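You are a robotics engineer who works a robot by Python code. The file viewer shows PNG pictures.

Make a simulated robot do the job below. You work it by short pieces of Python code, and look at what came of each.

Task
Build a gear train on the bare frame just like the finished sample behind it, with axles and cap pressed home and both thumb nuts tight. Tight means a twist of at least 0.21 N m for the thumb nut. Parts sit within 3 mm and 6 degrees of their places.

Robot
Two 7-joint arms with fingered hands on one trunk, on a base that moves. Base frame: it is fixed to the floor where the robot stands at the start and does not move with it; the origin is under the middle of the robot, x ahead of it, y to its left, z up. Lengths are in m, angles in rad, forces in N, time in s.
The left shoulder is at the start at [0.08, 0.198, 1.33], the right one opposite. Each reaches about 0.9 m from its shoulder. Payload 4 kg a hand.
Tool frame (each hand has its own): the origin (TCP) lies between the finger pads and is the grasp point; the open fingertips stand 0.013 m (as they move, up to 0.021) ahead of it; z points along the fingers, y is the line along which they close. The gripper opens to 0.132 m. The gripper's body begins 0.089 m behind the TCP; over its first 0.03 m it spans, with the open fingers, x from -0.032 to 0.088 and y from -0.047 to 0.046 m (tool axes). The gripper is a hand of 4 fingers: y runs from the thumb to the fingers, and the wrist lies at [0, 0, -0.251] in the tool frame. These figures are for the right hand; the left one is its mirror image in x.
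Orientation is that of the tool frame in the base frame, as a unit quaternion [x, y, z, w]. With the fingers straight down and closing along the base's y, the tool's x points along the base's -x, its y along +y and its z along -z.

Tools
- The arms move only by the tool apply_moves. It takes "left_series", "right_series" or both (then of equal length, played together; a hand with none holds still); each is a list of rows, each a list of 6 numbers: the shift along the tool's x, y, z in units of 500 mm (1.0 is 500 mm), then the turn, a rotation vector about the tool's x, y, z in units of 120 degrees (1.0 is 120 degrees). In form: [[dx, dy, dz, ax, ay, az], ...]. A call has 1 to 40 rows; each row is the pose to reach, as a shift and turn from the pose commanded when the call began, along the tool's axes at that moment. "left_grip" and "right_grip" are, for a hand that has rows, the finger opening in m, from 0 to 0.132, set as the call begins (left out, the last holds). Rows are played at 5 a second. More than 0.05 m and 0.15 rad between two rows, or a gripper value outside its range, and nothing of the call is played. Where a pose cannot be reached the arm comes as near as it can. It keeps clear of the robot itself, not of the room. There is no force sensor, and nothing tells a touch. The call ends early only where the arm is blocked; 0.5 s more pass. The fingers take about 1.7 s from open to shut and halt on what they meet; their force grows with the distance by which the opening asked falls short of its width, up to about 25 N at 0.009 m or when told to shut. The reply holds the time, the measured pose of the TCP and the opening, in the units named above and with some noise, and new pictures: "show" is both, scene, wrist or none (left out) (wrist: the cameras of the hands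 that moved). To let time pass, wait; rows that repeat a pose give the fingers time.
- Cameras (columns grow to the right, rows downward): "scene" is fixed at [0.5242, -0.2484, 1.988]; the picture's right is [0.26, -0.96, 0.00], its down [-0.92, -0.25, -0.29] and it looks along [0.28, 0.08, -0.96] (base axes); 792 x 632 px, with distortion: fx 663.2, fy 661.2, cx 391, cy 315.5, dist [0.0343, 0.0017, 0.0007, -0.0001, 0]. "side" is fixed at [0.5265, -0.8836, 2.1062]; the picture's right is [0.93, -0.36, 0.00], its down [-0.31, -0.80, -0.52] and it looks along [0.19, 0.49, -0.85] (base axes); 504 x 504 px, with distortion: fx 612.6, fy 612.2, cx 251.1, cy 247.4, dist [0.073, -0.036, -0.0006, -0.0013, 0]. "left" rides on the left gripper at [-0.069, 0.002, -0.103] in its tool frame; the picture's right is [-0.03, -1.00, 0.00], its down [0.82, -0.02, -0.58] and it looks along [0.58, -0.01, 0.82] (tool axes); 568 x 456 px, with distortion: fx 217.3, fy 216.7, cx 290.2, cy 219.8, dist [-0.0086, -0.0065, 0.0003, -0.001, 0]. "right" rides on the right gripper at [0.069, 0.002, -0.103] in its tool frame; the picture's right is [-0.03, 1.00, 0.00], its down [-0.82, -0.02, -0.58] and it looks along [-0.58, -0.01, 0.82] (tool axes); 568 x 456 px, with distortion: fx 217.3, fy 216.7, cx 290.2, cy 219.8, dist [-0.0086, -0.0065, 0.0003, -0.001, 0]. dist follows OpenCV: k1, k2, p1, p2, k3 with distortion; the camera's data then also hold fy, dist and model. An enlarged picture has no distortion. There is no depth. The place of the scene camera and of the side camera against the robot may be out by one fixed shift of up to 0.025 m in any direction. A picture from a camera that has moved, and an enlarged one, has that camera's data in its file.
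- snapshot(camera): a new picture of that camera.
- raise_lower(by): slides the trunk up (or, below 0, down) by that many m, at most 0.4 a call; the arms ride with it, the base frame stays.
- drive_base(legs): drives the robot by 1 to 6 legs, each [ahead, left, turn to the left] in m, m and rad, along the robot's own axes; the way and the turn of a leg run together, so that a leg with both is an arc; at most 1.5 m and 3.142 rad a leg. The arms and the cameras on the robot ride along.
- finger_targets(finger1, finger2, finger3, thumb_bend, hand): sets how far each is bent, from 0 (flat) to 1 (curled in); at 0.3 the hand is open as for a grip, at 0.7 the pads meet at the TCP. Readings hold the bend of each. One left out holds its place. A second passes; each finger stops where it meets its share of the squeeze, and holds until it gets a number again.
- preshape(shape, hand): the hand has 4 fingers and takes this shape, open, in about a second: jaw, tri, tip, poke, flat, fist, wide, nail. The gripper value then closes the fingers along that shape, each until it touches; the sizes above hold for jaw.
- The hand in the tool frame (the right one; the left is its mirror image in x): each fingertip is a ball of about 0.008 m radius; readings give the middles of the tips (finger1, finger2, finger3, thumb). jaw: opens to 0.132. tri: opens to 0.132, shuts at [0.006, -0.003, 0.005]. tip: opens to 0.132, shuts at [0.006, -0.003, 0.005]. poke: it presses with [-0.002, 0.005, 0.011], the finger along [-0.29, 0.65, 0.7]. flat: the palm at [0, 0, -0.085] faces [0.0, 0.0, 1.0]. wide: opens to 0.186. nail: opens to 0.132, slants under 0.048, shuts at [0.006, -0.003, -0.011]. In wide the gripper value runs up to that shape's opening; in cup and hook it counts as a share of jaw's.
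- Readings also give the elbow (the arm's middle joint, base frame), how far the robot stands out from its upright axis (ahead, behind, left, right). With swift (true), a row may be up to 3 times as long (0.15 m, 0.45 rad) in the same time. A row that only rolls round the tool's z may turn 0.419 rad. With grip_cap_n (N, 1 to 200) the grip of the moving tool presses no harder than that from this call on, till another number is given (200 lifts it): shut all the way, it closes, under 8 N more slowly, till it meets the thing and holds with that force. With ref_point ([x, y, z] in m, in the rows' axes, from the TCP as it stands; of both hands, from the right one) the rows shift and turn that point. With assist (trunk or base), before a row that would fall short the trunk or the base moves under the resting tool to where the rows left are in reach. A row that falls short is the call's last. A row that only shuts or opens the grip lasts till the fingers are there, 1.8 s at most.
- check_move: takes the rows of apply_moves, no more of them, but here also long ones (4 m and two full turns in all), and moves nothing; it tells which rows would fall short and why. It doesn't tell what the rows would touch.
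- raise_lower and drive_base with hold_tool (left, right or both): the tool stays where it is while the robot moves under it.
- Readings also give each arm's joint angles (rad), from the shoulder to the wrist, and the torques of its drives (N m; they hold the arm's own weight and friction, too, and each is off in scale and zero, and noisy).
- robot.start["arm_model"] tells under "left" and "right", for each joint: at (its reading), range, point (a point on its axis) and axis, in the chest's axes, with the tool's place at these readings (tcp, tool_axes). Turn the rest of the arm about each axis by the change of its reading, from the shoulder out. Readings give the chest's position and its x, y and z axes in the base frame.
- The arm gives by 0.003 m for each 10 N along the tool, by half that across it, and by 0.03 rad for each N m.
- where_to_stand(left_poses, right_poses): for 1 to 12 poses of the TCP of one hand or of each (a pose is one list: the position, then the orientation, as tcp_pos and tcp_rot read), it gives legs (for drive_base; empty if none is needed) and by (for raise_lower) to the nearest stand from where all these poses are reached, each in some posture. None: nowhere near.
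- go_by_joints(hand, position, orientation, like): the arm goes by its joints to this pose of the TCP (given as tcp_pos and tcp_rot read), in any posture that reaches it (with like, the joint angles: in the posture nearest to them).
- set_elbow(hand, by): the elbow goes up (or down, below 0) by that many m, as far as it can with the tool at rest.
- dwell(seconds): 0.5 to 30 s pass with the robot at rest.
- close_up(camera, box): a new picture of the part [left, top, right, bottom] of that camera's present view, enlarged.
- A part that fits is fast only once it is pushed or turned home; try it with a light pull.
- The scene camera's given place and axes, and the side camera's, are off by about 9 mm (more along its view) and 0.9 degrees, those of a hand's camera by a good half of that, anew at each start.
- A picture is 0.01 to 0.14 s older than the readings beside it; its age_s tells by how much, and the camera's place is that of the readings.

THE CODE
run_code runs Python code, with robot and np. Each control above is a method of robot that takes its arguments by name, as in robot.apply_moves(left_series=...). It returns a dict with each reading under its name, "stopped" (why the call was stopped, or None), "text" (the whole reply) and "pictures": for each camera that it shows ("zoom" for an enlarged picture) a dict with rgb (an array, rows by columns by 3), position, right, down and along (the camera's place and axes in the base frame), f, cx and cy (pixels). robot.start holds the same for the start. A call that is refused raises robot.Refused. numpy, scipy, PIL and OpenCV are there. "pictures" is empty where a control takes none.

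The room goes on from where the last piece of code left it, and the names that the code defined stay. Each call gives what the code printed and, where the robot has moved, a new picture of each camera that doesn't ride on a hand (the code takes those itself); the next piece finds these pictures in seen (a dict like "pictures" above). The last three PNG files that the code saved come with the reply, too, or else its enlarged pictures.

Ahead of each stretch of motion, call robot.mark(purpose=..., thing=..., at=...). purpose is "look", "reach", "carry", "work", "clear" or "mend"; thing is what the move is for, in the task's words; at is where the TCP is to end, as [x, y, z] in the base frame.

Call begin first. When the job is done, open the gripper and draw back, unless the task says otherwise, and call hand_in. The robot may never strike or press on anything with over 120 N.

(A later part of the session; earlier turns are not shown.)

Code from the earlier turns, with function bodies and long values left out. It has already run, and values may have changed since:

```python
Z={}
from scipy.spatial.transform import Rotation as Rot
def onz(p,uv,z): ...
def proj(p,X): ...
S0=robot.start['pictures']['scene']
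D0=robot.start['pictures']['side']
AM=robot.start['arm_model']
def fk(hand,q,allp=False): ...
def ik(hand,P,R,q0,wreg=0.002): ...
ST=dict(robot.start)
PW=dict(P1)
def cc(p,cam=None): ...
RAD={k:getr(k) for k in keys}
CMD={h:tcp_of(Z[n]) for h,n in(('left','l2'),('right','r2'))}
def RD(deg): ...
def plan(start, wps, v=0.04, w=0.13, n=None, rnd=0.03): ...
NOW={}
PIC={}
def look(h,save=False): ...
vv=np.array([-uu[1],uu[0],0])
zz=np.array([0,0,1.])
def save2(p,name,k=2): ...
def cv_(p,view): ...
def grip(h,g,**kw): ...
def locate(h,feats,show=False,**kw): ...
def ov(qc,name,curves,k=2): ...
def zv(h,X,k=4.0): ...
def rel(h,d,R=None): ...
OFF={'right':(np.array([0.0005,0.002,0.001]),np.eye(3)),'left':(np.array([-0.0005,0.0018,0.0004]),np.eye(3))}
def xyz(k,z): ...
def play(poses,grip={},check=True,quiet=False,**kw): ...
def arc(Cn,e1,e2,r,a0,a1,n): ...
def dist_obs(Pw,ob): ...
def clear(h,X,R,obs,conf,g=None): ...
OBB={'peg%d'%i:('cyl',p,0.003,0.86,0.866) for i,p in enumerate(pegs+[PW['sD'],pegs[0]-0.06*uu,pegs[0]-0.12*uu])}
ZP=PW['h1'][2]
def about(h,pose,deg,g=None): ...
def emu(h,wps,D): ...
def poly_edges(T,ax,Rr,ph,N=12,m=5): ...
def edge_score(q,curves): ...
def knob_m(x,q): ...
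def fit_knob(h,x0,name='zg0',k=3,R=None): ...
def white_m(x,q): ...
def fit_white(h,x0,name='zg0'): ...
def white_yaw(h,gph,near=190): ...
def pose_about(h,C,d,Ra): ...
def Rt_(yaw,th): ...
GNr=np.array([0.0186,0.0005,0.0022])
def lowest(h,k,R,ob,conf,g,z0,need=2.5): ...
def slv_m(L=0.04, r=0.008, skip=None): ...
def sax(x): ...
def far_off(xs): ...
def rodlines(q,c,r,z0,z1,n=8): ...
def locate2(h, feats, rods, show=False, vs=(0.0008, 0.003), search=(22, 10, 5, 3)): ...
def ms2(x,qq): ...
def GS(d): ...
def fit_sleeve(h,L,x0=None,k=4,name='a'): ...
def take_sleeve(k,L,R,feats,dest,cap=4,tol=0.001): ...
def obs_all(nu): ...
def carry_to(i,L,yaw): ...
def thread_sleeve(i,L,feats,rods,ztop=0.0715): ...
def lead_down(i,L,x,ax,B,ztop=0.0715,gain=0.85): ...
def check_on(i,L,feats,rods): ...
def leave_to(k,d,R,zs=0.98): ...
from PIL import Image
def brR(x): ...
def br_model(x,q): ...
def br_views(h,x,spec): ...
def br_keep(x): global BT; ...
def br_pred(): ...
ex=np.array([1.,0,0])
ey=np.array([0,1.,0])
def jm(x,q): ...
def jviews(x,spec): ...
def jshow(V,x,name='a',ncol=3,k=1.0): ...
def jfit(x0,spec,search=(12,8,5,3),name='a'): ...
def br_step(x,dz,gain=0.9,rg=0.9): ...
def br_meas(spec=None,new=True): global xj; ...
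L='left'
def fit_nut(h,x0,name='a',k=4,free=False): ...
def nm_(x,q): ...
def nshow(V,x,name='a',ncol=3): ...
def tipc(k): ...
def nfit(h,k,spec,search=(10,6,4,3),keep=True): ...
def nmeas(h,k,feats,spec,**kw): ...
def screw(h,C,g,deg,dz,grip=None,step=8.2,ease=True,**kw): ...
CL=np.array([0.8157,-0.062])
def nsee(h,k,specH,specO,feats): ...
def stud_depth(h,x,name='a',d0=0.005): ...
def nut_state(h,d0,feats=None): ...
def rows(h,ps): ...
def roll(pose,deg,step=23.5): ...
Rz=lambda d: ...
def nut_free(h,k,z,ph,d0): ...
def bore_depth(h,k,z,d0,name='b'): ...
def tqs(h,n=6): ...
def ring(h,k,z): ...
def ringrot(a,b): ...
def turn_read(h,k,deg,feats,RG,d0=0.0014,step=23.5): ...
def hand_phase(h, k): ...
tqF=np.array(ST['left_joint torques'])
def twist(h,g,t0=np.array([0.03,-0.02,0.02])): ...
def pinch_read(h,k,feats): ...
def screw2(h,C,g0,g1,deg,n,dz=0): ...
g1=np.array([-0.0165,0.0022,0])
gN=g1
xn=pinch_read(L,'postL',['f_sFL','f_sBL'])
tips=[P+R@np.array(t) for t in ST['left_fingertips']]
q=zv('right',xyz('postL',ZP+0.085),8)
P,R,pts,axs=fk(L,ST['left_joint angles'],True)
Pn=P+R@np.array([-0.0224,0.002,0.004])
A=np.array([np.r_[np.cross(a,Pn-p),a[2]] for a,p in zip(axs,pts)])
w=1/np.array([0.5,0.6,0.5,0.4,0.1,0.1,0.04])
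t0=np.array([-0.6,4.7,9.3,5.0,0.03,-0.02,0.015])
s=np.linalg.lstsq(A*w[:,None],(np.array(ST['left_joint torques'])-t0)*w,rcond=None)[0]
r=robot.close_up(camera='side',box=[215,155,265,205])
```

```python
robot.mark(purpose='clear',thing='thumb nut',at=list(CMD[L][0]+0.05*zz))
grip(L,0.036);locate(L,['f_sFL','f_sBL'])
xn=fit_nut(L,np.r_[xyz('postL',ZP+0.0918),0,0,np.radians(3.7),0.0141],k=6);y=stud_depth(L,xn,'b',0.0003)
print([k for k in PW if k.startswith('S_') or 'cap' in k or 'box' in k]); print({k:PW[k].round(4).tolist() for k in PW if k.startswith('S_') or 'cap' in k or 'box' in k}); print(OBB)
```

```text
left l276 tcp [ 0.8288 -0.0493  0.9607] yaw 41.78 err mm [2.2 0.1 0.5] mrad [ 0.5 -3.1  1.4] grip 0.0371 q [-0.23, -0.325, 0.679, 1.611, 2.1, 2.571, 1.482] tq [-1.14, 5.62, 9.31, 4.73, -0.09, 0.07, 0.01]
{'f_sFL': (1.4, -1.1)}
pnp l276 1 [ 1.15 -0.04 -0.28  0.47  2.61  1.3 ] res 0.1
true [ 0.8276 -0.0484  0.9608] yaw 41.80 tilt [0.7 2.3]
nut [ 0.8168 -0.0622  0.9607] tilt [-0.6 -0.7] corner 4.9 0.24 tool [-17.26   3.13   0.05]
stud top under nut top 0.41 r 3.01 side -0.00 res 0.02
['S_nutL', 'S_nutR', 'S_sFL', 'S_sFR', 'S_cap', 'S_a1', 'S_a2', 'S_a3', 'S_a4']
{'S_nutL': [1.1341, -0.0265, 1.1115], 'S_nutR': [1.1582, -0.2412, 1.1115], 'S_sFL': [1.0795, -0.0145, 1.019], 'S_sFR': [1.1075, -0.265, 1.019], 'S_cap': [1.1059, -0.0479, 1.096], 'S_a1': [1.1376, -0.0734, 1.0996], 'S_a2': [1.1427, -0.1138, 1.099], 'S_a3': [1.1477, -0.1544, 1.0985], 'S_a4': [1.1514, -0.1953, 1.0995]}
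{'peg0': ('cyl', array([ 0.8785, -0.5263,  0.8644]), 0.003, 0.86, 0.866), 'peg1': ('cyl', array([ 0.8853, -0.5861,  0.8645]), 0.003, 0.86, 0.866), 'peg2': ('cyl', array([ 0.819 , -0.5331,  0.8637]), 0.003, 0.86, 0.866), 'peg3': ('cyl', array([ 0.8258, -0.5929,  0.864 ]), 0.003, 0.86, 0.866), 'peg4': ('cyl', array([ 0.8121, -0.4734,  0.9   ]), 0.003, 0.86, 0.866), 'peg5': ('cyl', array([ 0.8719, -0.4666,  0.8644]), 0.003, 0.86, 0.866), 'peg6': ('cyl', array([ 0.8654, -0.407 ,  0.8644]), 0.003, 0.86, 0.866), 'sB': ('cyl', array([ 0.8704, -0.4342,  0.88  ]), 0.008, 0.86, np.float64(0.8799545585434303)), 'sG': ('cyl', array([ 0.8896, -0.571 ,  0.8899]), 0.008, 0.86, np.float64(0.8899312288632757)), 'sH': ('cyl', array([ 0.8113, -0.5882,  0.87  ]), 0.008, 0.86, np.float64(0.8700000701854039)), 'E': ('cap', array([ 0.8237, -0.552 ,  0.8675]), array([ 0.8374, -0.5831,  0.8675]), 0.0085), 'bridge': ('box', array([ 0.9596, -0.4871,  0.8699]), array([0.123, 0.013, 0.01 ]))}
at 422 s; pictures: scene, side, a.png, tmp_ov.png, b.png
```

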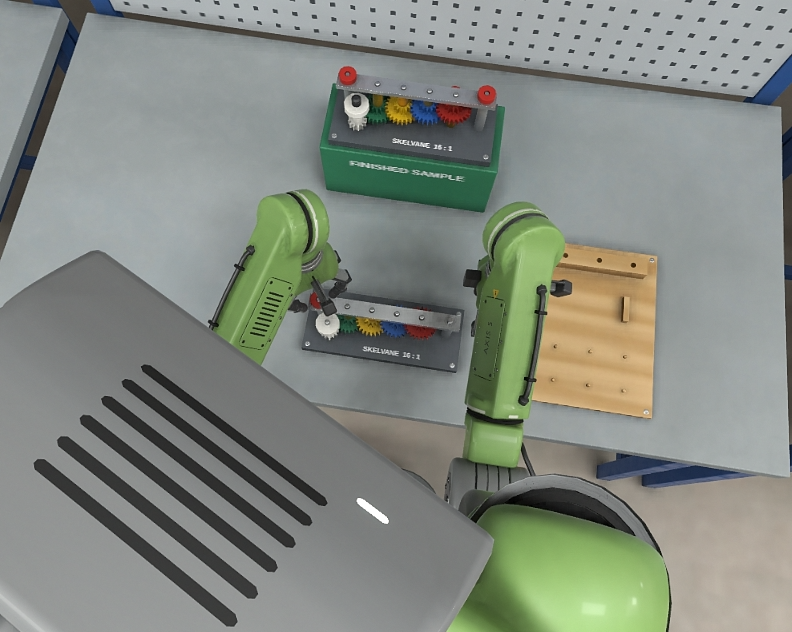

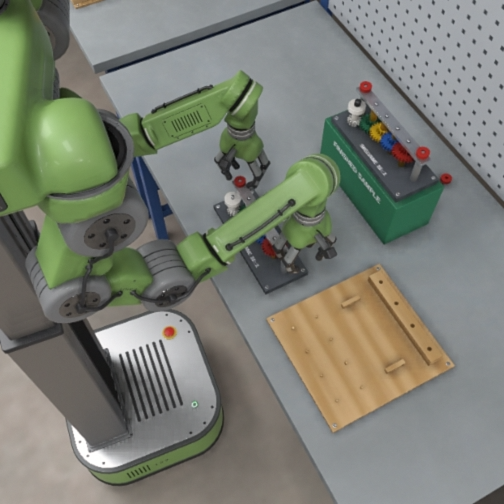

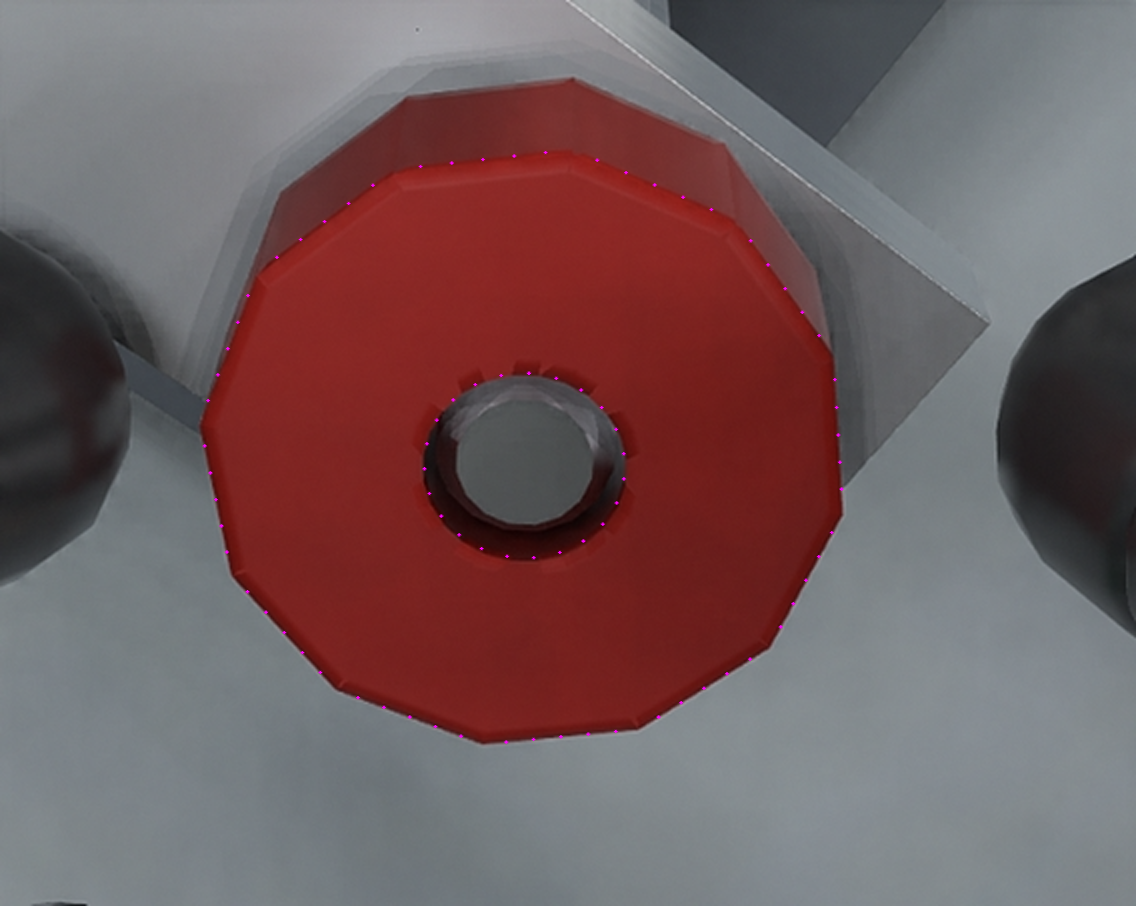

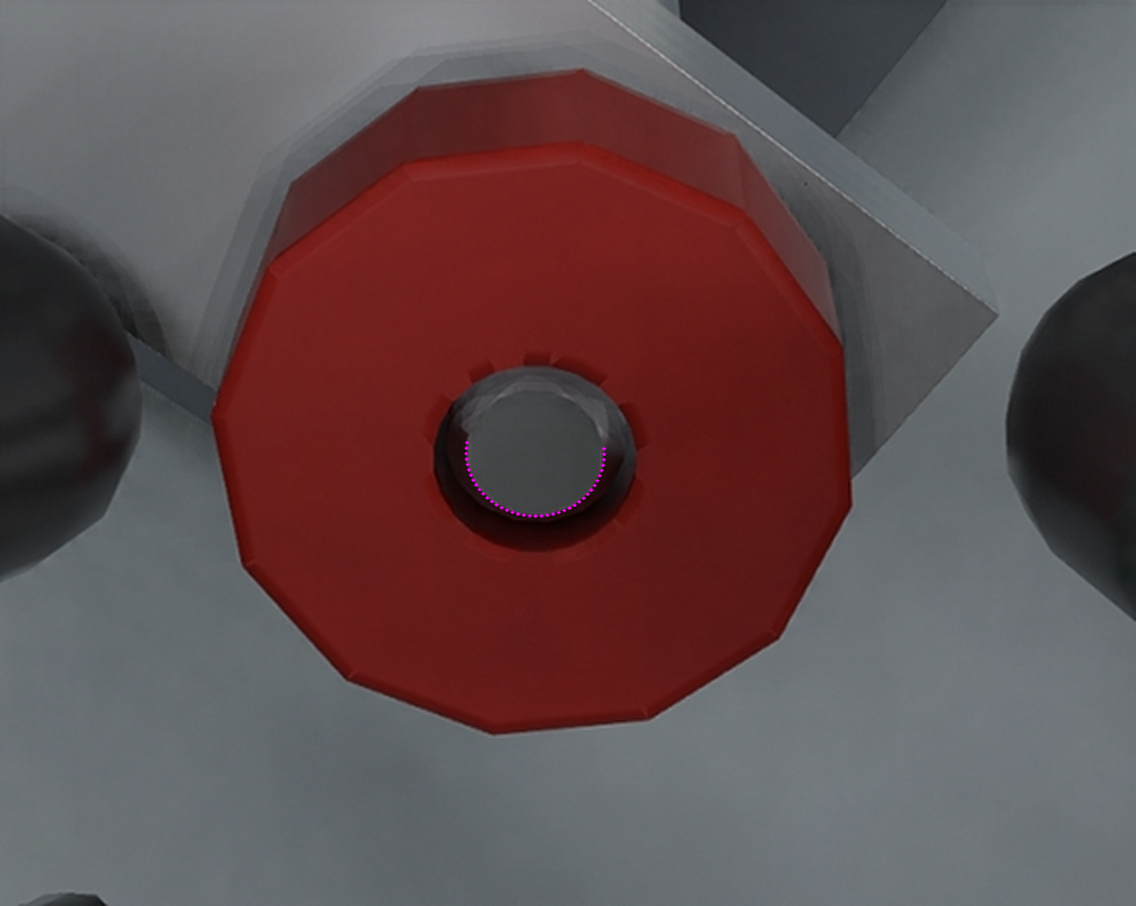

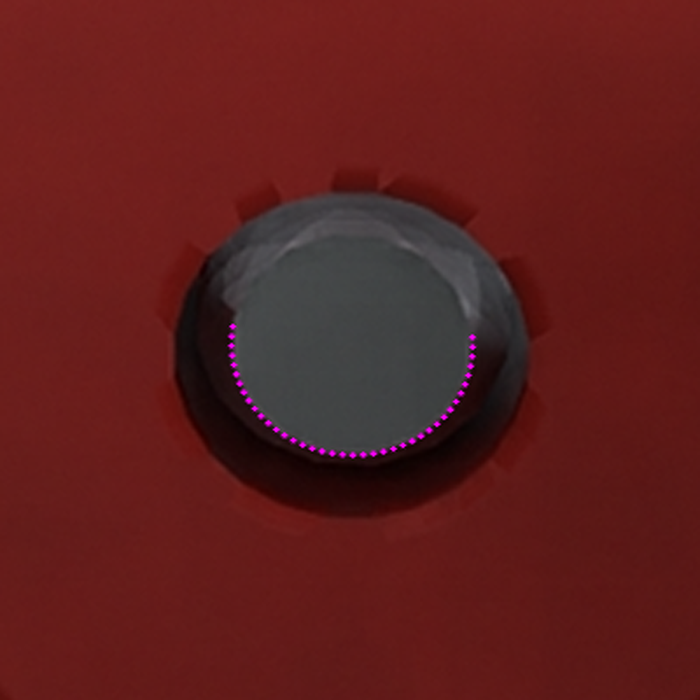

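```python
S=cc(S0);D=cc(D0)
for uv in([200,27],[400,54],[560,76],[740,101]):print('back edge',onz(S,uv,0.8515))
for uv in([340,405],[520,432],[700,461]):print('front edge',onz(S,uv,0.8515))
for hh in('left','right'):
    P,R,pts,axs=fk(hh,ST[hh+'_joint angles'],True);C=np.array(ST['chest position']);print(hh,(pts+C).round(3).tolist(),ST[hh+'_elbow'])
    print(np.linalg.norm(pts[3]-pts[1]),np.linalg.norm(pts[5]-pts[3]))
r=robot.close_up(camera='scene',box=[280,10,540,220]);Image.fromarray(r['pictures']['zoom']['rgb']).resize((1170,945),Image.LANCZOS).save('a.png')
r=robot.close_up(camera='side',box=[310,50,504,250]);Image.fromarray(r['pictures']['zoom']['rgb']).resize((970,1000),Image.LANCZOS).save('b.png')
save2(PIC[L],'L',2)
```

```text
back edge [1.3463 0.36   0.8515]
back edge [ 1.3951 -0.0478  0.8515]
back edge [ 1.4301 -0.3702  0.8515]
back edge [ 1.4649 -0.7227  0.8515]
front edge [ 0.6758 -0.1331  0.8515]
front edge [ 0.7117 -0.439   0.8515]
front edge [ 0.7443 -0.7365  0.8515]
left [[0.502, 0.026, 1.533], [0.502, 0.026, 1.433], [0.45, 0.038, 1.273], [0.539, 0.017, 1.129], [0.641, -0.007, 1.133], [0.827, -0.05, 1.213], [0.827, -0.051, 1.143]] [0.5365, 0.0167, 1.13]
0.3065632428584874 0.3072598319218178
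right [[0.502, -0.369, 1.533], [0.502, -0.369, 1.433], [0.427, -0.378, 1.283], [0.561, -0.363, 1.177], [0.664, -0.351, 1.182], [0.853, -0.33, 1.264], [0.853, -0.33, 1.194]] [0.5608, -0.3628, 1.1755]
0.2630767110649097 0.3072278694271308
at 422 s; pictures: a.png, b.png, L.png
```

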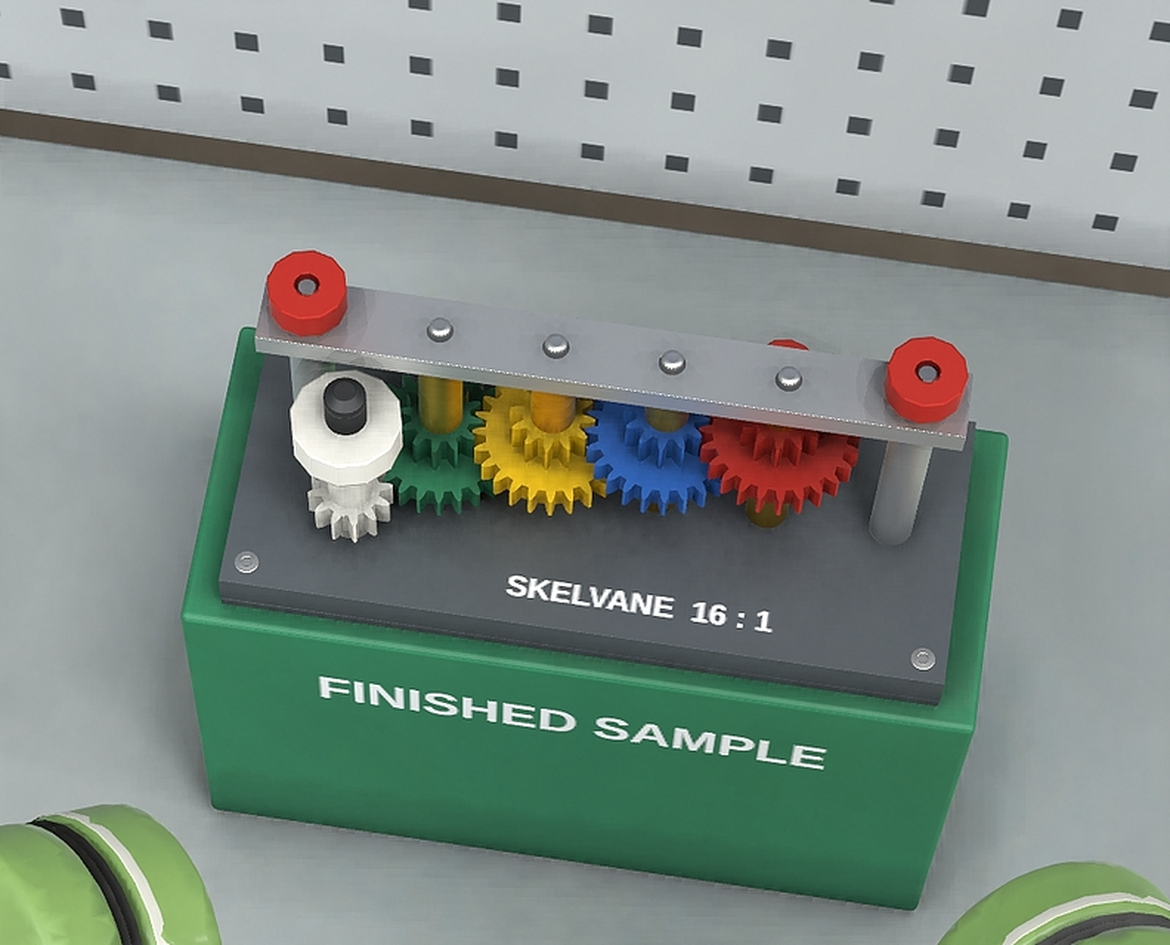

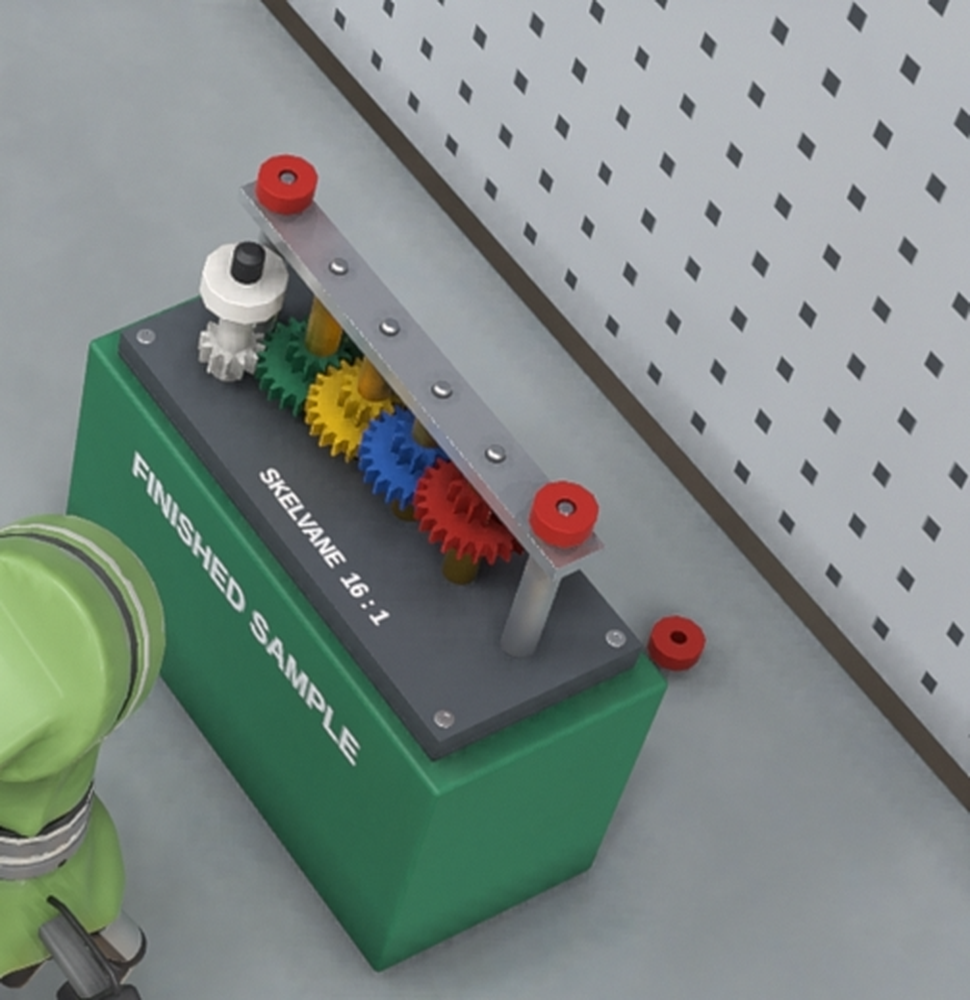

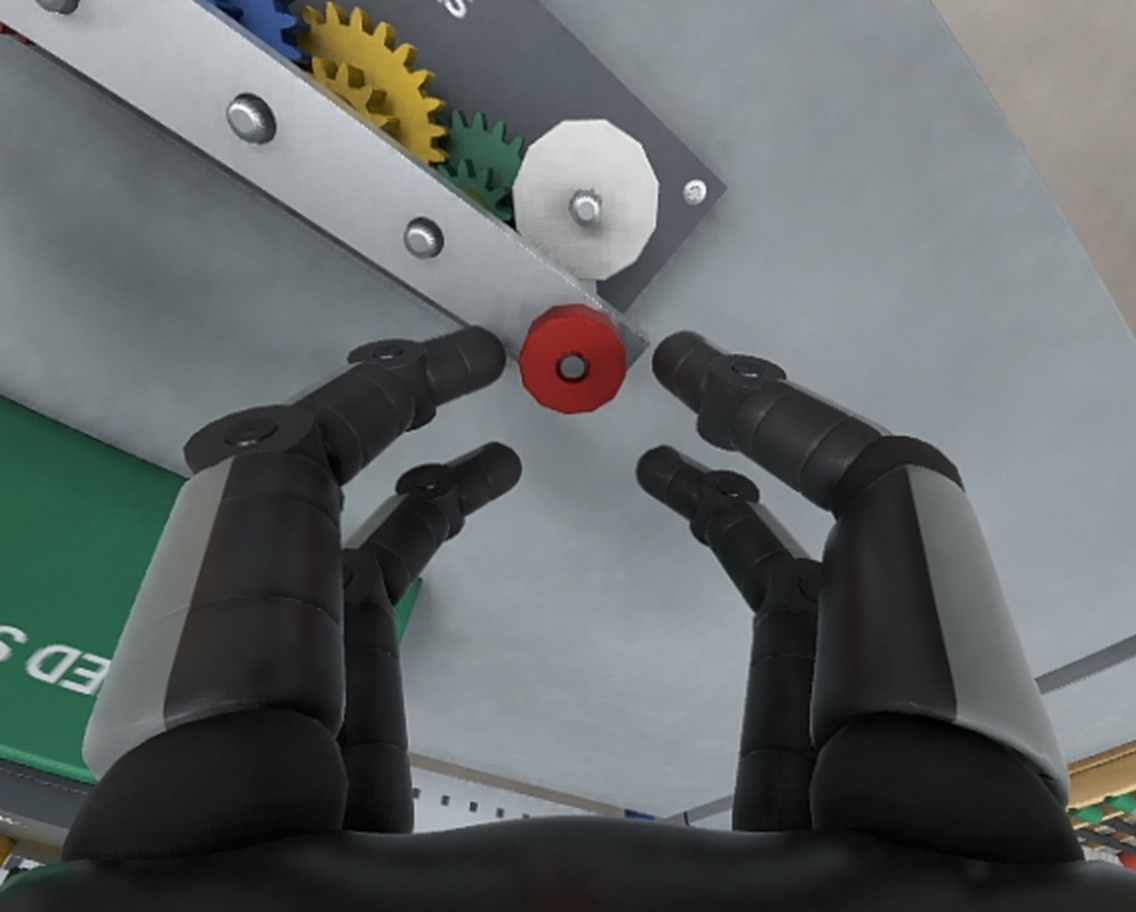

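```python
BOXC=np.array([(1.0595+1.2216)/2,(0.002-0.2774)/2,0.927]);SC=(PW['S_nutL']+PW['S_nutR'])/2
OS={'box':('box',BOXC,np.array([0.149,0.066,0.076])),'splate':('box',xyz(BOXC,1.01),np.array([0.136,0.057,0.009])),'sbridge':('box',xyz(SC,1.06),np.array([0.124,0.014,0.04])),
    'sgears':('box',xyz(SC,1.05),np.array([0.092,0.03,0.03])),'snL':('cyl',PW['S_nutL'],0.0142,1.09,1.1125),'snR':('cyl',PW['S_nutR'],0.0142,1.09,1.1125),'sknob':('cyl',PW['S_cap'],0.02,1.02,1.097),
    'peg':('box',np.array([1.409,-0.177,1.3])+0.05*vv,np.array([0.7,0.05,0.45]))}
def arm_spheres(hh,q,base):
    P,R,pts,axs=fk(hh,q,True);Rb=Rz(base[2]);C=np.array([base[0],base[1],1.4325]);pts=pts@Rb.T+C
    S=[np.r_[pts[3],0.06],np.r_[pts[5],0.052]]+[np.r_[pts[3]+(pts[5]-pts[3])*t,0.045] for t in np.linspace(0.1,0.9,14)]
    return np.array(S),pts
def clr(S,obs):return min((round(float((dist_obs(S[:,:3],o)-S[:,3]).min()*1000),1),k) for k,o in obs.items())
def postures(hh,P,R,base,n=7):
    Rb=Rz(base[2]);C=np.array([base[0],base[1],1.4325]);out=[];lo,hi=np.array(AM[hh]['range']).T
    for q2 in np.linspace(-0.6,1.4,n):
        q0=np.array([0,q2,0.5,0.6,2.4,2.0,-0.8]);q,e=ik(hh,Rb.T@(P-C),Rb.T@R,q0)
        if e<0.001:S,pts=arm_spheres(hh,q,base);out.append((q.round(2).tolist(),pts[3].round(3).tolist(),clr(S,OS)))
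        else:out.append(('no',round(e,3)))
    return out
PR=PW['nut2']-0.001*zz-RD(276.3)@GNr
for base in((0.69,-0.048,6.3),(0.665,-0.048,6.3),(0.65,-0.03,15)):
    print(base);[print('  ',o) for o in postures('right',PR,RD(276.3),base)]
quat=lambda R:Rot.from_matrix(R).as_quat().tolist()
GFl=np.array([0.018,0.0007,0.0015]);CAP=np.array([1.223,0.045,0.866]);PLc=CAP-RD(219)@GFl
print(robot.where_to_stand(right_poses=[list(PR)+quat(RD(276.3))],left_poses=[list(PLc)+quat(RD(219))])['text'])
for base in((0.69,-0.048,6.3),):
    print(base);[print('  ',o) for o in postures('left',PLc,RD(219),base)]
print([ (y,clear('left',CAP,RD(y),OS,[(28,28)],g=GFl)) for y in range(170,290,15)])
print([ (y,clear('right',PW['nut2'],RD(y),OS,[(40,40)],g=GNr)) for y in range(246,330,15)])
```

```text
(0.69, -0.048, 6.3)
   ([-0.03, 0.62, 0.27, 0.46, 2.66, 1.62, -0.45], [1.038, -0.199, 1.219], (26.1, 'sbridge'))
   ([-0.03, 0.62, 0.26, 0.48, 2.66, 1.63, -0.46], [1.038, -0.2, 1.218], (25.5, 'sbridge'))
   ([-0.03, 0.62, 0.25, 0.49, 2.65, 1.64, -0.46], [1.037, -0.2, 1.216], (24.7, 'sbridge'))
   ([-0.03, 0.63, 0.23, 0.52, 2.65, 1.64, -0.46], [1.036, -0.2, 1.215], (23.8, 'sbridge'))
   ([-0.03, 0.64, 0.2, 0.54, 2.64, 1.65, -0.47], [1.036, -0.2, 1.212], (22.7, 'sbridge'))
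   ([-0.03, 0.65, 0.17, 0.58, 2.64, 1.67, -0.47], [1.035, -0.2, 1.21], (21.4, 'sbridge'))
   ([-0.03, 0.66, 0.12, 0.62, 2.63, 1.68, -0.48], [1.034, -0.2, 1.207], (19.9, 'sbridge'))
(0.665, -0.048, 6.3)
   ([-0.03, 1.06, -0.21, 0.33, 2.74, 1.4, -0.37], [1.059, -0.195, 1.268], (29.3, 'peg'))
   ([-0.03, 1.06, -0.21, 0.33, 2.74, 1.4, -0.37], [1.059, -0.195, 1.268], (29.3, 'peg'))
   ([-0.03, 1.06, -0.21, 0.33, 2.74, 1.4, -0.37], [1.059, -0.195, 1.268], (29.3, 'peg'))
   ([-0.03, 1.06, -0.21, 0.33, 2.74, 1.4, -0.37], [1.059, -0.195, 1.268], (29.3, 'peg'))
   ([-0.03, 1.06, -0.21, 0.33, 2.74, 1.4, -0.37], [1.059, -0.195, 1.268], (29.3, 'peg'))
   ([-0.03, 1.06, -0.21, 0.33, 2.74, 1.4, -0.37], [1.059, -0.195, 1.268], (29.3, 'peg'))
   ([-0.03, 1.06, -0.21, 0.33, 2.74, 1.4, -0.37], [1.059, -0.195, 1.268], (29.3, 'peg'))
(0.65, -0.03, 15)
   ([0.19, 0.71, 0.18, 0.42, 2.68, 1.58, -0.5], [1.04, -0.18, 1.23], (28.8, 'peg'))
   ([0.19, 0.72, 0.18, 0.43, 2.67, 1.58, -0.5], [1.039, -0.18, 1.229], (28.8, 'peg'))
   ([0.19, 0.72, 0.16, 0.45, 2.67, 1.58, -0.5], [1.039, -0.18, 1.228], (28.8, 'peg'))
   ([0.19, 0.72, 0.15, 0.46, 2.67, 1.59, -0.51], [1.038, -0.18, 1.226], (28.8, 'peg'))
   ([0.19, 0.73, 0.13, 0.48, 2.67, 1.6, -0.51], [1.038, -0.18, 1.225], (28.8, 'peg'))
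   ([0.19, 0.73, 0.1, 0.51, 2.66, 1.61, -0.51], [1.037, -0.18, 1.223], (27.8, 'sbridge'))
   ([0.19, 0.74, 0.07, 0.54, 2.66, 1.62, -0.52], [1.036, -0.18, 1.22], (26.5, 'sbridge'))
legs: [[0.225, 0.075, 0.0]]
by: -0.3
(0.69, -0.048, 6.3)
   ([-0.31, 0.31, 0.57, 0.56, 2.61, 1.73, -1.22], [0.946, 0.116, 1.194], (44.8, 'sbridge'))
   ([-0.31, 0.32, 0.55, 0.59, 2.6, 1.74, -1.22], [0.945, 0.117, 1.191], (44.6, 'sbridge'))
   ([-0.31, 0.32, 0.52, 0.62, 2.6, 1.76, -1.23], [0.944, 0.117, 1.189], (44.3, 'sbridge'))
   ([-0.31, 0.33, 0.49, 0.65, 2.59, 1.77, -1.23], [0.944, 0.117, 1.185], (44.0, 'sbridge'))
   ([-0.31, 0.34, 0.44, 0.7, 2.58, 1.79, -1.24], [0.943, 0.117, 1.182], (43.7, 'sbridge'))
   ([-0.31, 0.36, 0.38, 0.75, 2.57, 1.81, -1.25], [0.942, 0.117, 1.177], (43.3, 'sbridge'))
   ([-0.31, 0.39, 0.31, 0.82, 2.56, 1.83, -1.26], [0.941, 0.117, 1.172], (42.9, 'sbridge'))
[(170, (np.float64(7.0), 'box')), (185, (np.float64(16.3), 'box')), (200, (np.float64(18.1), 'box')), (215, (np.float64(18.7), 'box')), (230, (np.float64(18.6), 'box')), (245, (np.float64(17.7), 'box')), (260, (np.float64(14.6), 'box')), (275, (np.float64(5.6), 'box'))]
[(246, (np.float64(7.4), 'peg')), (261, (np.float64(12.0), 'peg')), (276, (np.float64(19.7), 'peg')), (291, (np.float64(21.4), 'peg')), (306, (np.float64(25.3), 'peg')), (321, (np.float64(22.4), 'peg'))]
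at 422 s; pictures: scene, side
```

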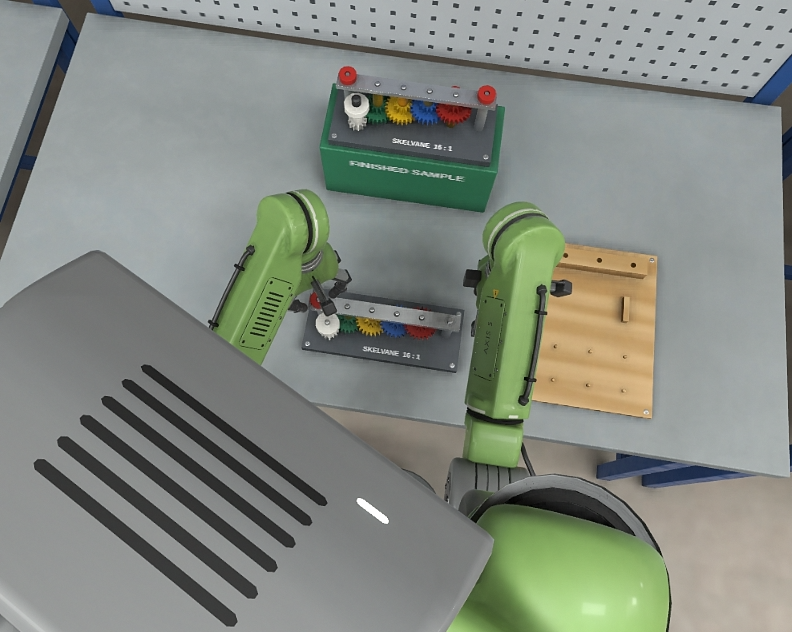

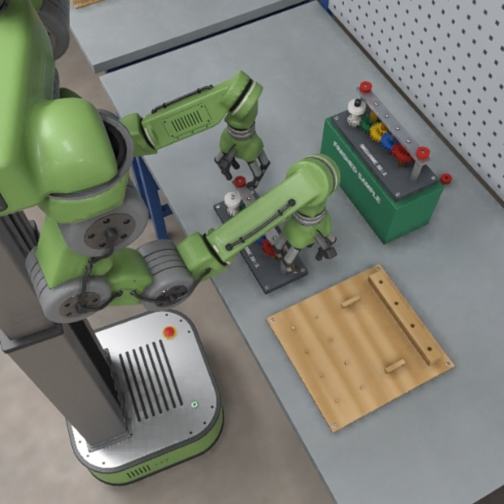

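```python
B0=np.array([0.4217,-0.1735,np.degrees(0.008)]);B1=np.array([0.68,-0.048,6.3])
def rebase(pose,Bfrom,Bto):
    Q=Rz(Bto[2]-Bfrom[2]);return Q@(pose[0]-np.r_[Bfrom[:2],0])+np.r_[Bto[:2],0],Q@pose[1]
def Rlean(yaw,deg):return Rot.from_rotvec(-np.radians(deg)*np.cross(zz,vv)).as_matrix()@RD(yaw)
print(Rlean(290,20)[:,2])
def chk_raw(h,ps):return robot.check_move(**{h+'_series':[[float(t) for t in r] for r in rows(h,ps)]})['text'].split('\n')[0][:230]
OFF['right']=(np.zeros(3),np.eye(3));print(CMD['right'][0],NOW['right'][0])
for lean in(0,20,35):
    TR=(np.array([1.275,-0.175,1.15]),Rlean(290,lean));w1=[rebase(TR,B1,B0)]
    w2=[rebase(p,B1,B0) for p in[(np.array([1.30,-0.165,1.04]),RD(290)),(PW['nut2']+0.03*zz-RD(290)@GNr,RD(290)),(PW['nut2']-RD(290)@GNr,RD(290))]]
    ps=plan(CMD['right'],w1,v=0.06,w=0.2)+plan(w1[0],w2,v=0.05,w=0.2);print('R',lean,w1[0][0],len(ps),chk_raw('right',ps))
for z,lean in((1.15,0),(1.15,25),(1.06,0)):
    TL=(np.array([1.21,0.10 if z>1.1 else 0.17,z]),Rlean(219,lean));T0=rebase(TL,B1,B0);w1=[rel(L,0.04*zz),(0.5*(T0[0]+CMD[L][0])+0.02*zz,RD(310)),T0]
    w2=[rebase(p,B1,B0) for p in[(PLc+[0.005,0.02,0.13],RD(219)),(PLc,RD(219))]]
    ps=plan(CMD[L],w1,v=0.08,w=0.3)+plan(T0,w2,v=0.06,w=0.2);print('L',z,lean,T0[0],len(ps),chk_raw(L,ps))
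for z in(0,0.03,0.06,0.1,0.15,0.2):
    o=postures('right',PW['nut2']+z*zz-RD(290)@GNr-0.1*z*vv,RD(290),B1,n=3);print(z,[t[2] if len(t)>2 else t for t in o])
```

```text
[ 0.34    0.0374 -0.9397]
[ 0.856  -0.3274  1.01  ] [ 0.8565 -0.328   1.0113]
R 0 [ 1.0007 -0.3604  1.15  ] 14 every row is in reach
R 20 [ 1.0007 -0.3604  1.15  ] 14 every row is in reach
R 35 [ 1.0007 -0.3604  1.15  ] 15 every row is in reach
L 1.15 0 [ 0.964  -0.0802  1.15  ] 21 every row is in reach
L 1.15 25 [ 0.964  -0.0802  1.15  ] 21 every row is in reach
L 1.06 0 [ 0.9711 -0.0106  1.06  ] 21 every row is in reach
0 [(28.4, 'sbridge'), (26.4, 'sbridge'), (22.8, 'sbridge')]
0.03 [(36.2, 'peg'), (36.2, 'peg'), (32.8, 'sbridge')]
0.06 [(39.2, 'peg'), (39.2, 'peg'), (39.2, 'peg')]
0.1 [(43.2, 'peg'), (43.2, 'peg'), (43.2, 'peg')]
0.15 [(48.2, 'peg'), (48.2, 'peg'), (48.2, 'peg')]
0.2 [(53.2, 'peg'), (53.2, 'peg'), (53.2, 'peg')]
at 422 s; pictures: scene, side
```

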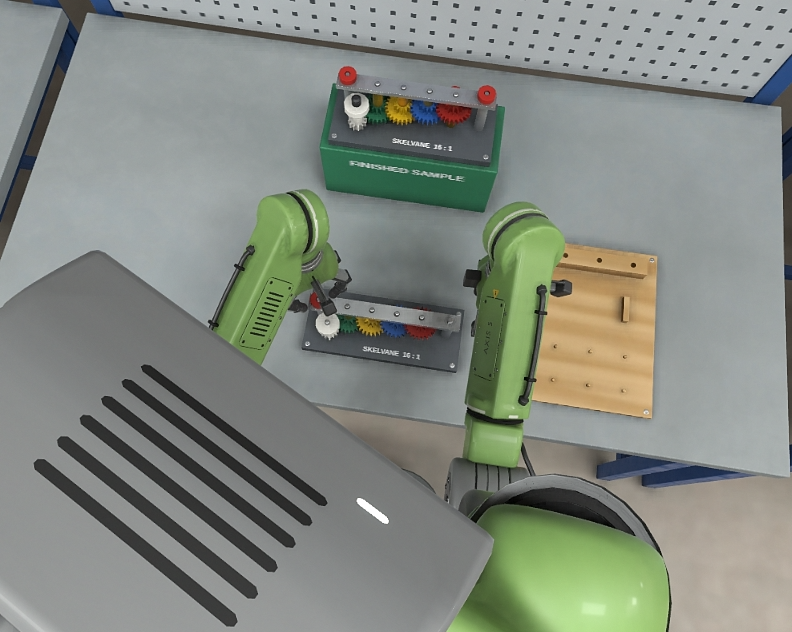

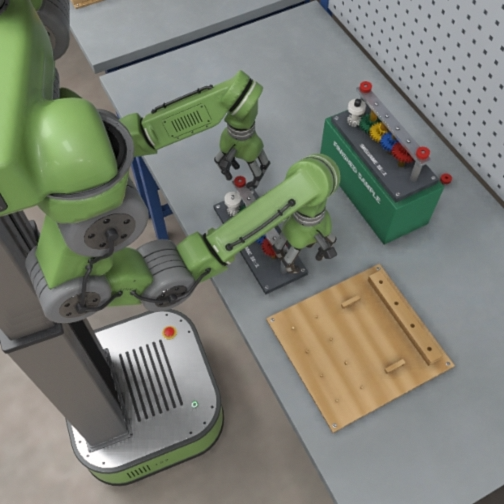

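```python
TR=rebase((np.array([1.275,-0.175,1.155]),RD(290)),B1,B0);TL=rebase((np.array([1.20,0.10,1.155]),RD(296)),B1,B0)
robot.mark(purpose='reach',thing='thumb nut and cap',at=list(PR))
psR=plan(CMD['right'],[(CMD['right'][0]+[0.03,-0.01,0.07],RD(281)),TR],v=0.022,rnd=0.06)
psL=plan(CMD[L],[rel(L,0.035*zz),(0.5*(TL[0]+CMD[L][0])+0.025*zz,RD(350)),TL],v=0.04,w=0.145,rnd=0.03)
print(len(psR),len(psL))
play({'right':psR,L:psL},{L:0.036})
print(ST['left_elbow'],ST['right_elbow'],ST['chest position'],ST['robot x, y, heading'],ST['stands out']);save2(PIC['right'],'R',2);save2(PIC[L],'L',2)
```

```text
12 17
right r277 tcp [ 0.9993 -0.3606  1.1553] yaw 284.25 err mm [-1.4 -0.2  0.3] mrad [-2.1  6.1  1.7] grip 0.0406 q [-0.016, 0.229, 1.433, 0.326, 2.046, 2.637, -1.323] tq [-0.53, 13.51, 12.29, 6.93, -0.13, -0.02, -0.01]
left l278 tcp [ 0.9545 -0.0793  1.1562] yaw 290.14 err mm [ 0.4 -0.1  1.2] mrad [-2.1  1.2 -0.4] grip 0.0363 q [-0.23, 0.042, 1.613, 0.353, 2.014, 2.677, -0.552] tq [-0.63, 10.4, 11.62, 4.85, 0.05, -0.03, 0.06]
[0.6679, -0.0123, 1.3141] [0.7037, -0.3693, 1.3166] [0.4258, -0.1735, 1.4302] [0.4217, -0.1735, 0.008] [0.649, 0.275, 0.279, 0.285]
at 427 s; pictures: scene, side, R.png, L.png
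```

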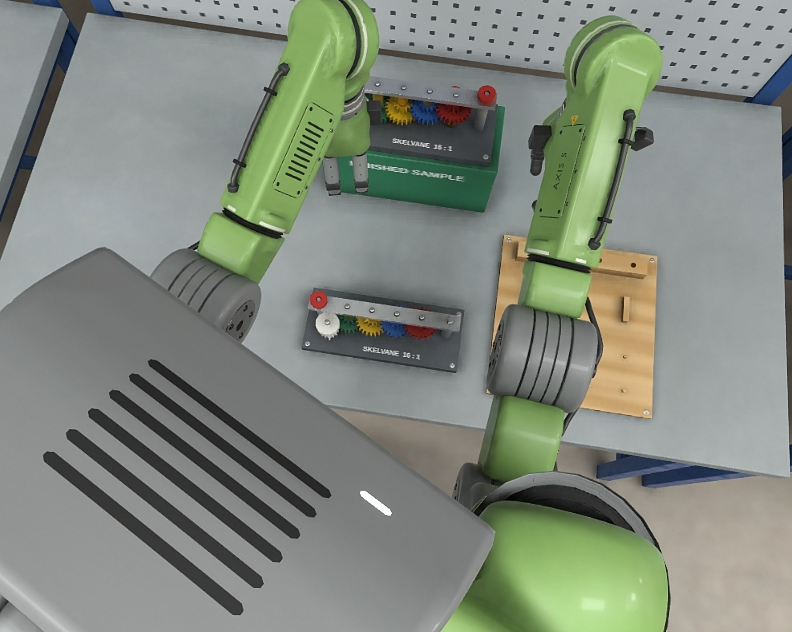

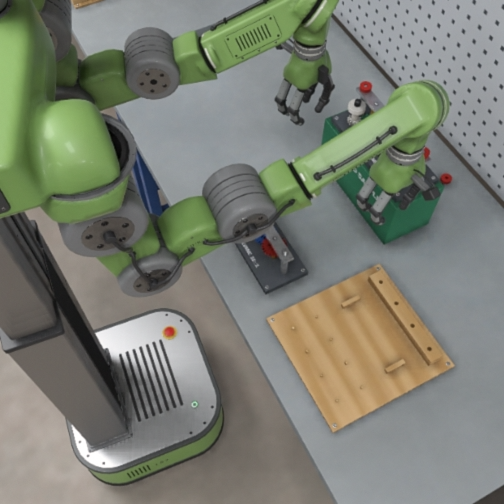

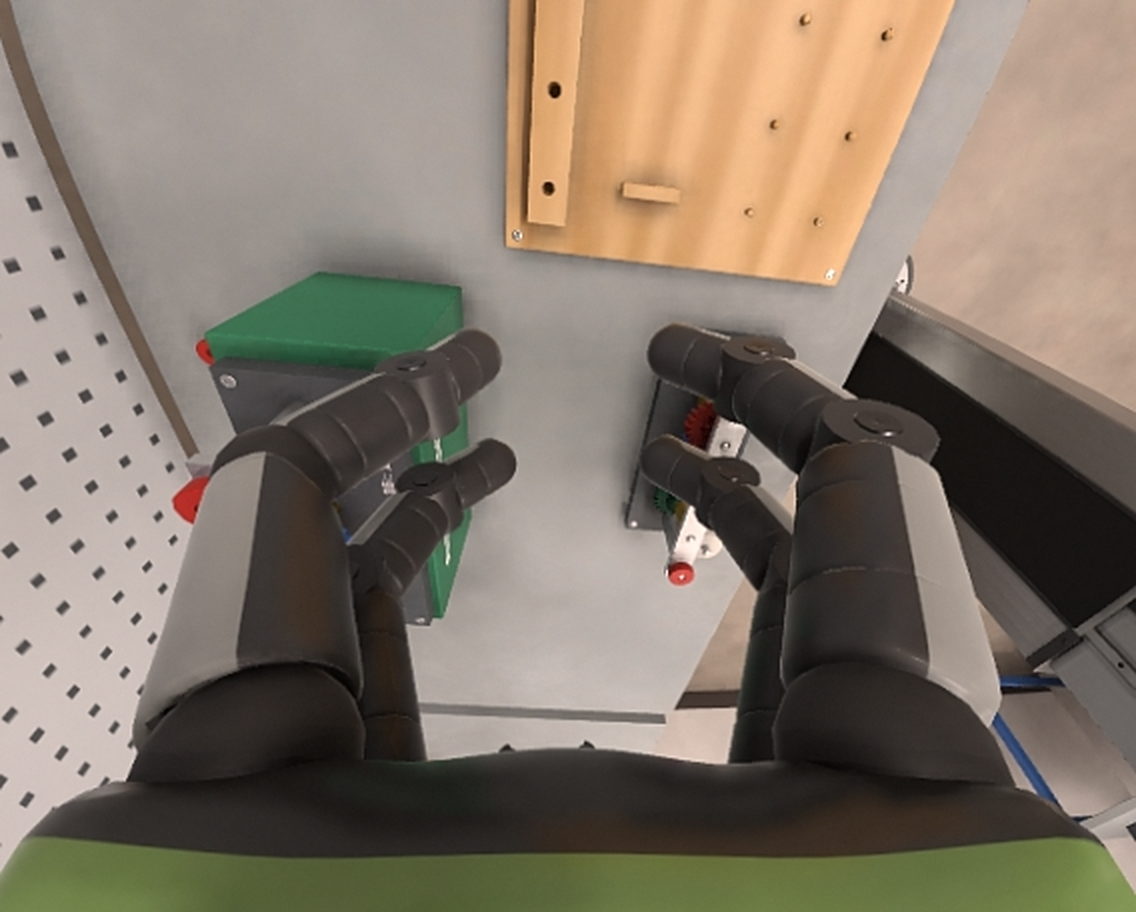

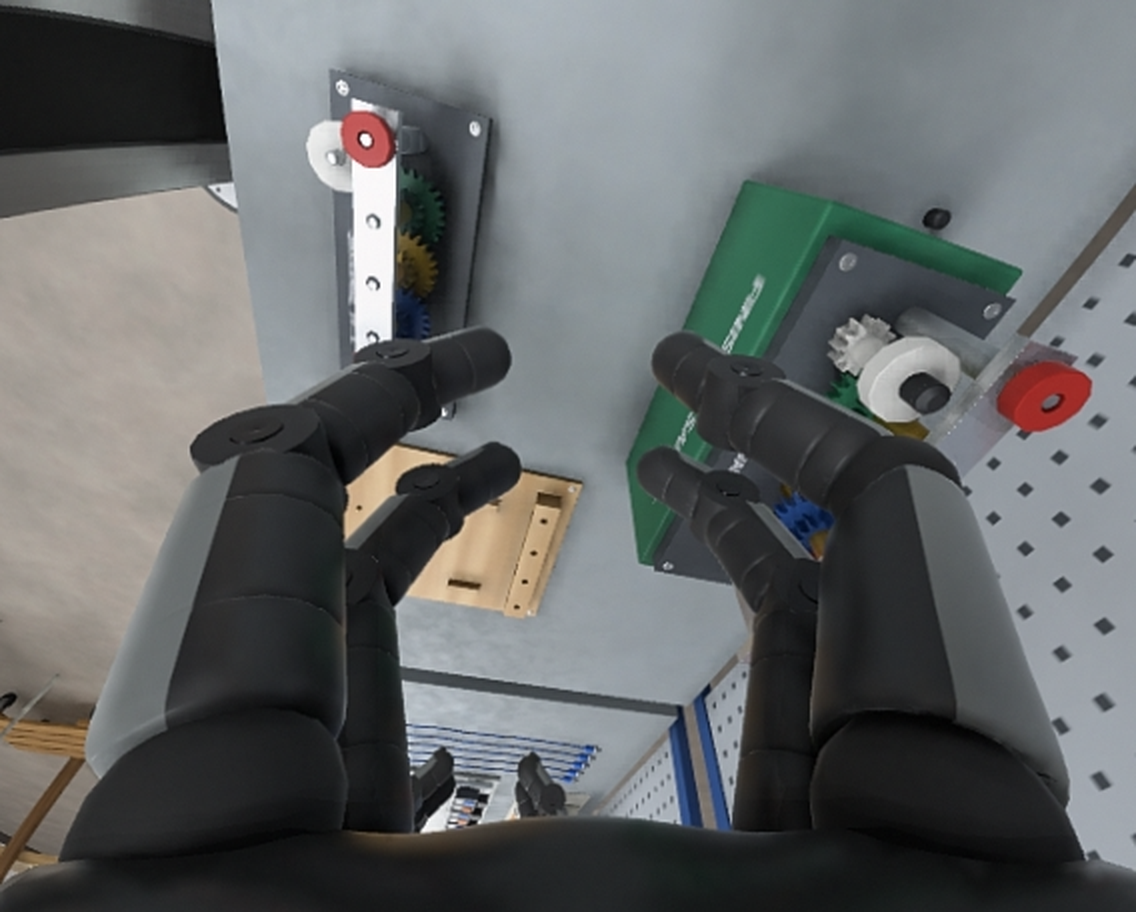

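```python
for X in([1.33,-0.175,1.47],[1.33,-0.175,1.40],[1.25,0.1,1.47],[1.25,-0.175,1.47],[1.41,-0.175,1.3],[1.41,-0.175,1.4]):print(X,proj(D,np.array(X)).round(0),proj(S,np.array(X)).round(0))
for k in('S_sFL','S_sFR'):RAD[k]=0.0044
locate(L,['f_sFL','f_sBL','b_sBL','S_sFL']);locate('right',['b_sBL','b_sFL','f_sBL'])
q=zv(L,np.array([1.223,0.045,0.86]),8);ov(q,'a',[arc(np.array([1.223,0.045,z]),ex,ey,0.0075,0,2*np.pi,30) for z in(0.8515,0.8675)])
pr=cv_(PIC['right'],PIC['right']['name'])
for uv in([20,50],[50,130],[85,205]):print('table back edge',onz(pr,uv,0.8515).round(3))
print([k for k,p in Z.items() if p.get('cam') in('left','right') and 'tool' not in k and p['rgb'].shape[0]==456 and p['along'][2]>-0.5][:20])
Image.fromarray(D0['rgb']).resize((1008,1008),Image.LANCZOS).save('b.png')
```

```text
[1.33, -0.175, 1.47] [[549. -50.]] [[ 514. -263.]]
[1.33, -0.175, 1.4] [[532. -12.]] [[ 502. -194.]]
[1.25, 0.1, 1.47] [[ 424. -125.]] [[ 246. -264.]]
[1.25, -0.175, 1.47] [[507. -38.]] [[ 498. -210.]]
[1.41, -0.175, 1.3] [[547.  24.]] [[ 502. -159.]]
[1.41, -0.175, 1.4] [[571. -24.]] [[ 517. -242.]]
{'f_sFL': (-1.9, -0.7), 'f_sBL': (-1.7, -0.7), 'S_sFL': (-0.9, -0.5)}
pnp l278 3 [ 0.47 -0.39  0.51  0.13  2.39  1.62] res 0.5
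true [ 0.9552 -0.0789  1.1555] yaw 290.14 tilt [ 1.5 -0.9]
{'b_sBL': (-1.8, -1.1)}
pnp r277 1 [-0.56  0.21  0.02 -1.16 -3.09 -1.51] res 0.1
true [ 1.0002 -0.3601  1.1555] yaw 284.22 tilt [-3.  -0.2]
table back edge [ 1.425 -0.366  0.852]
table back edge [ 1.418 -0.244  0.852]
table back edge [ 1.403 -0.083  0.852]
[]
at 427 s; pictures: a.png, b.png
```

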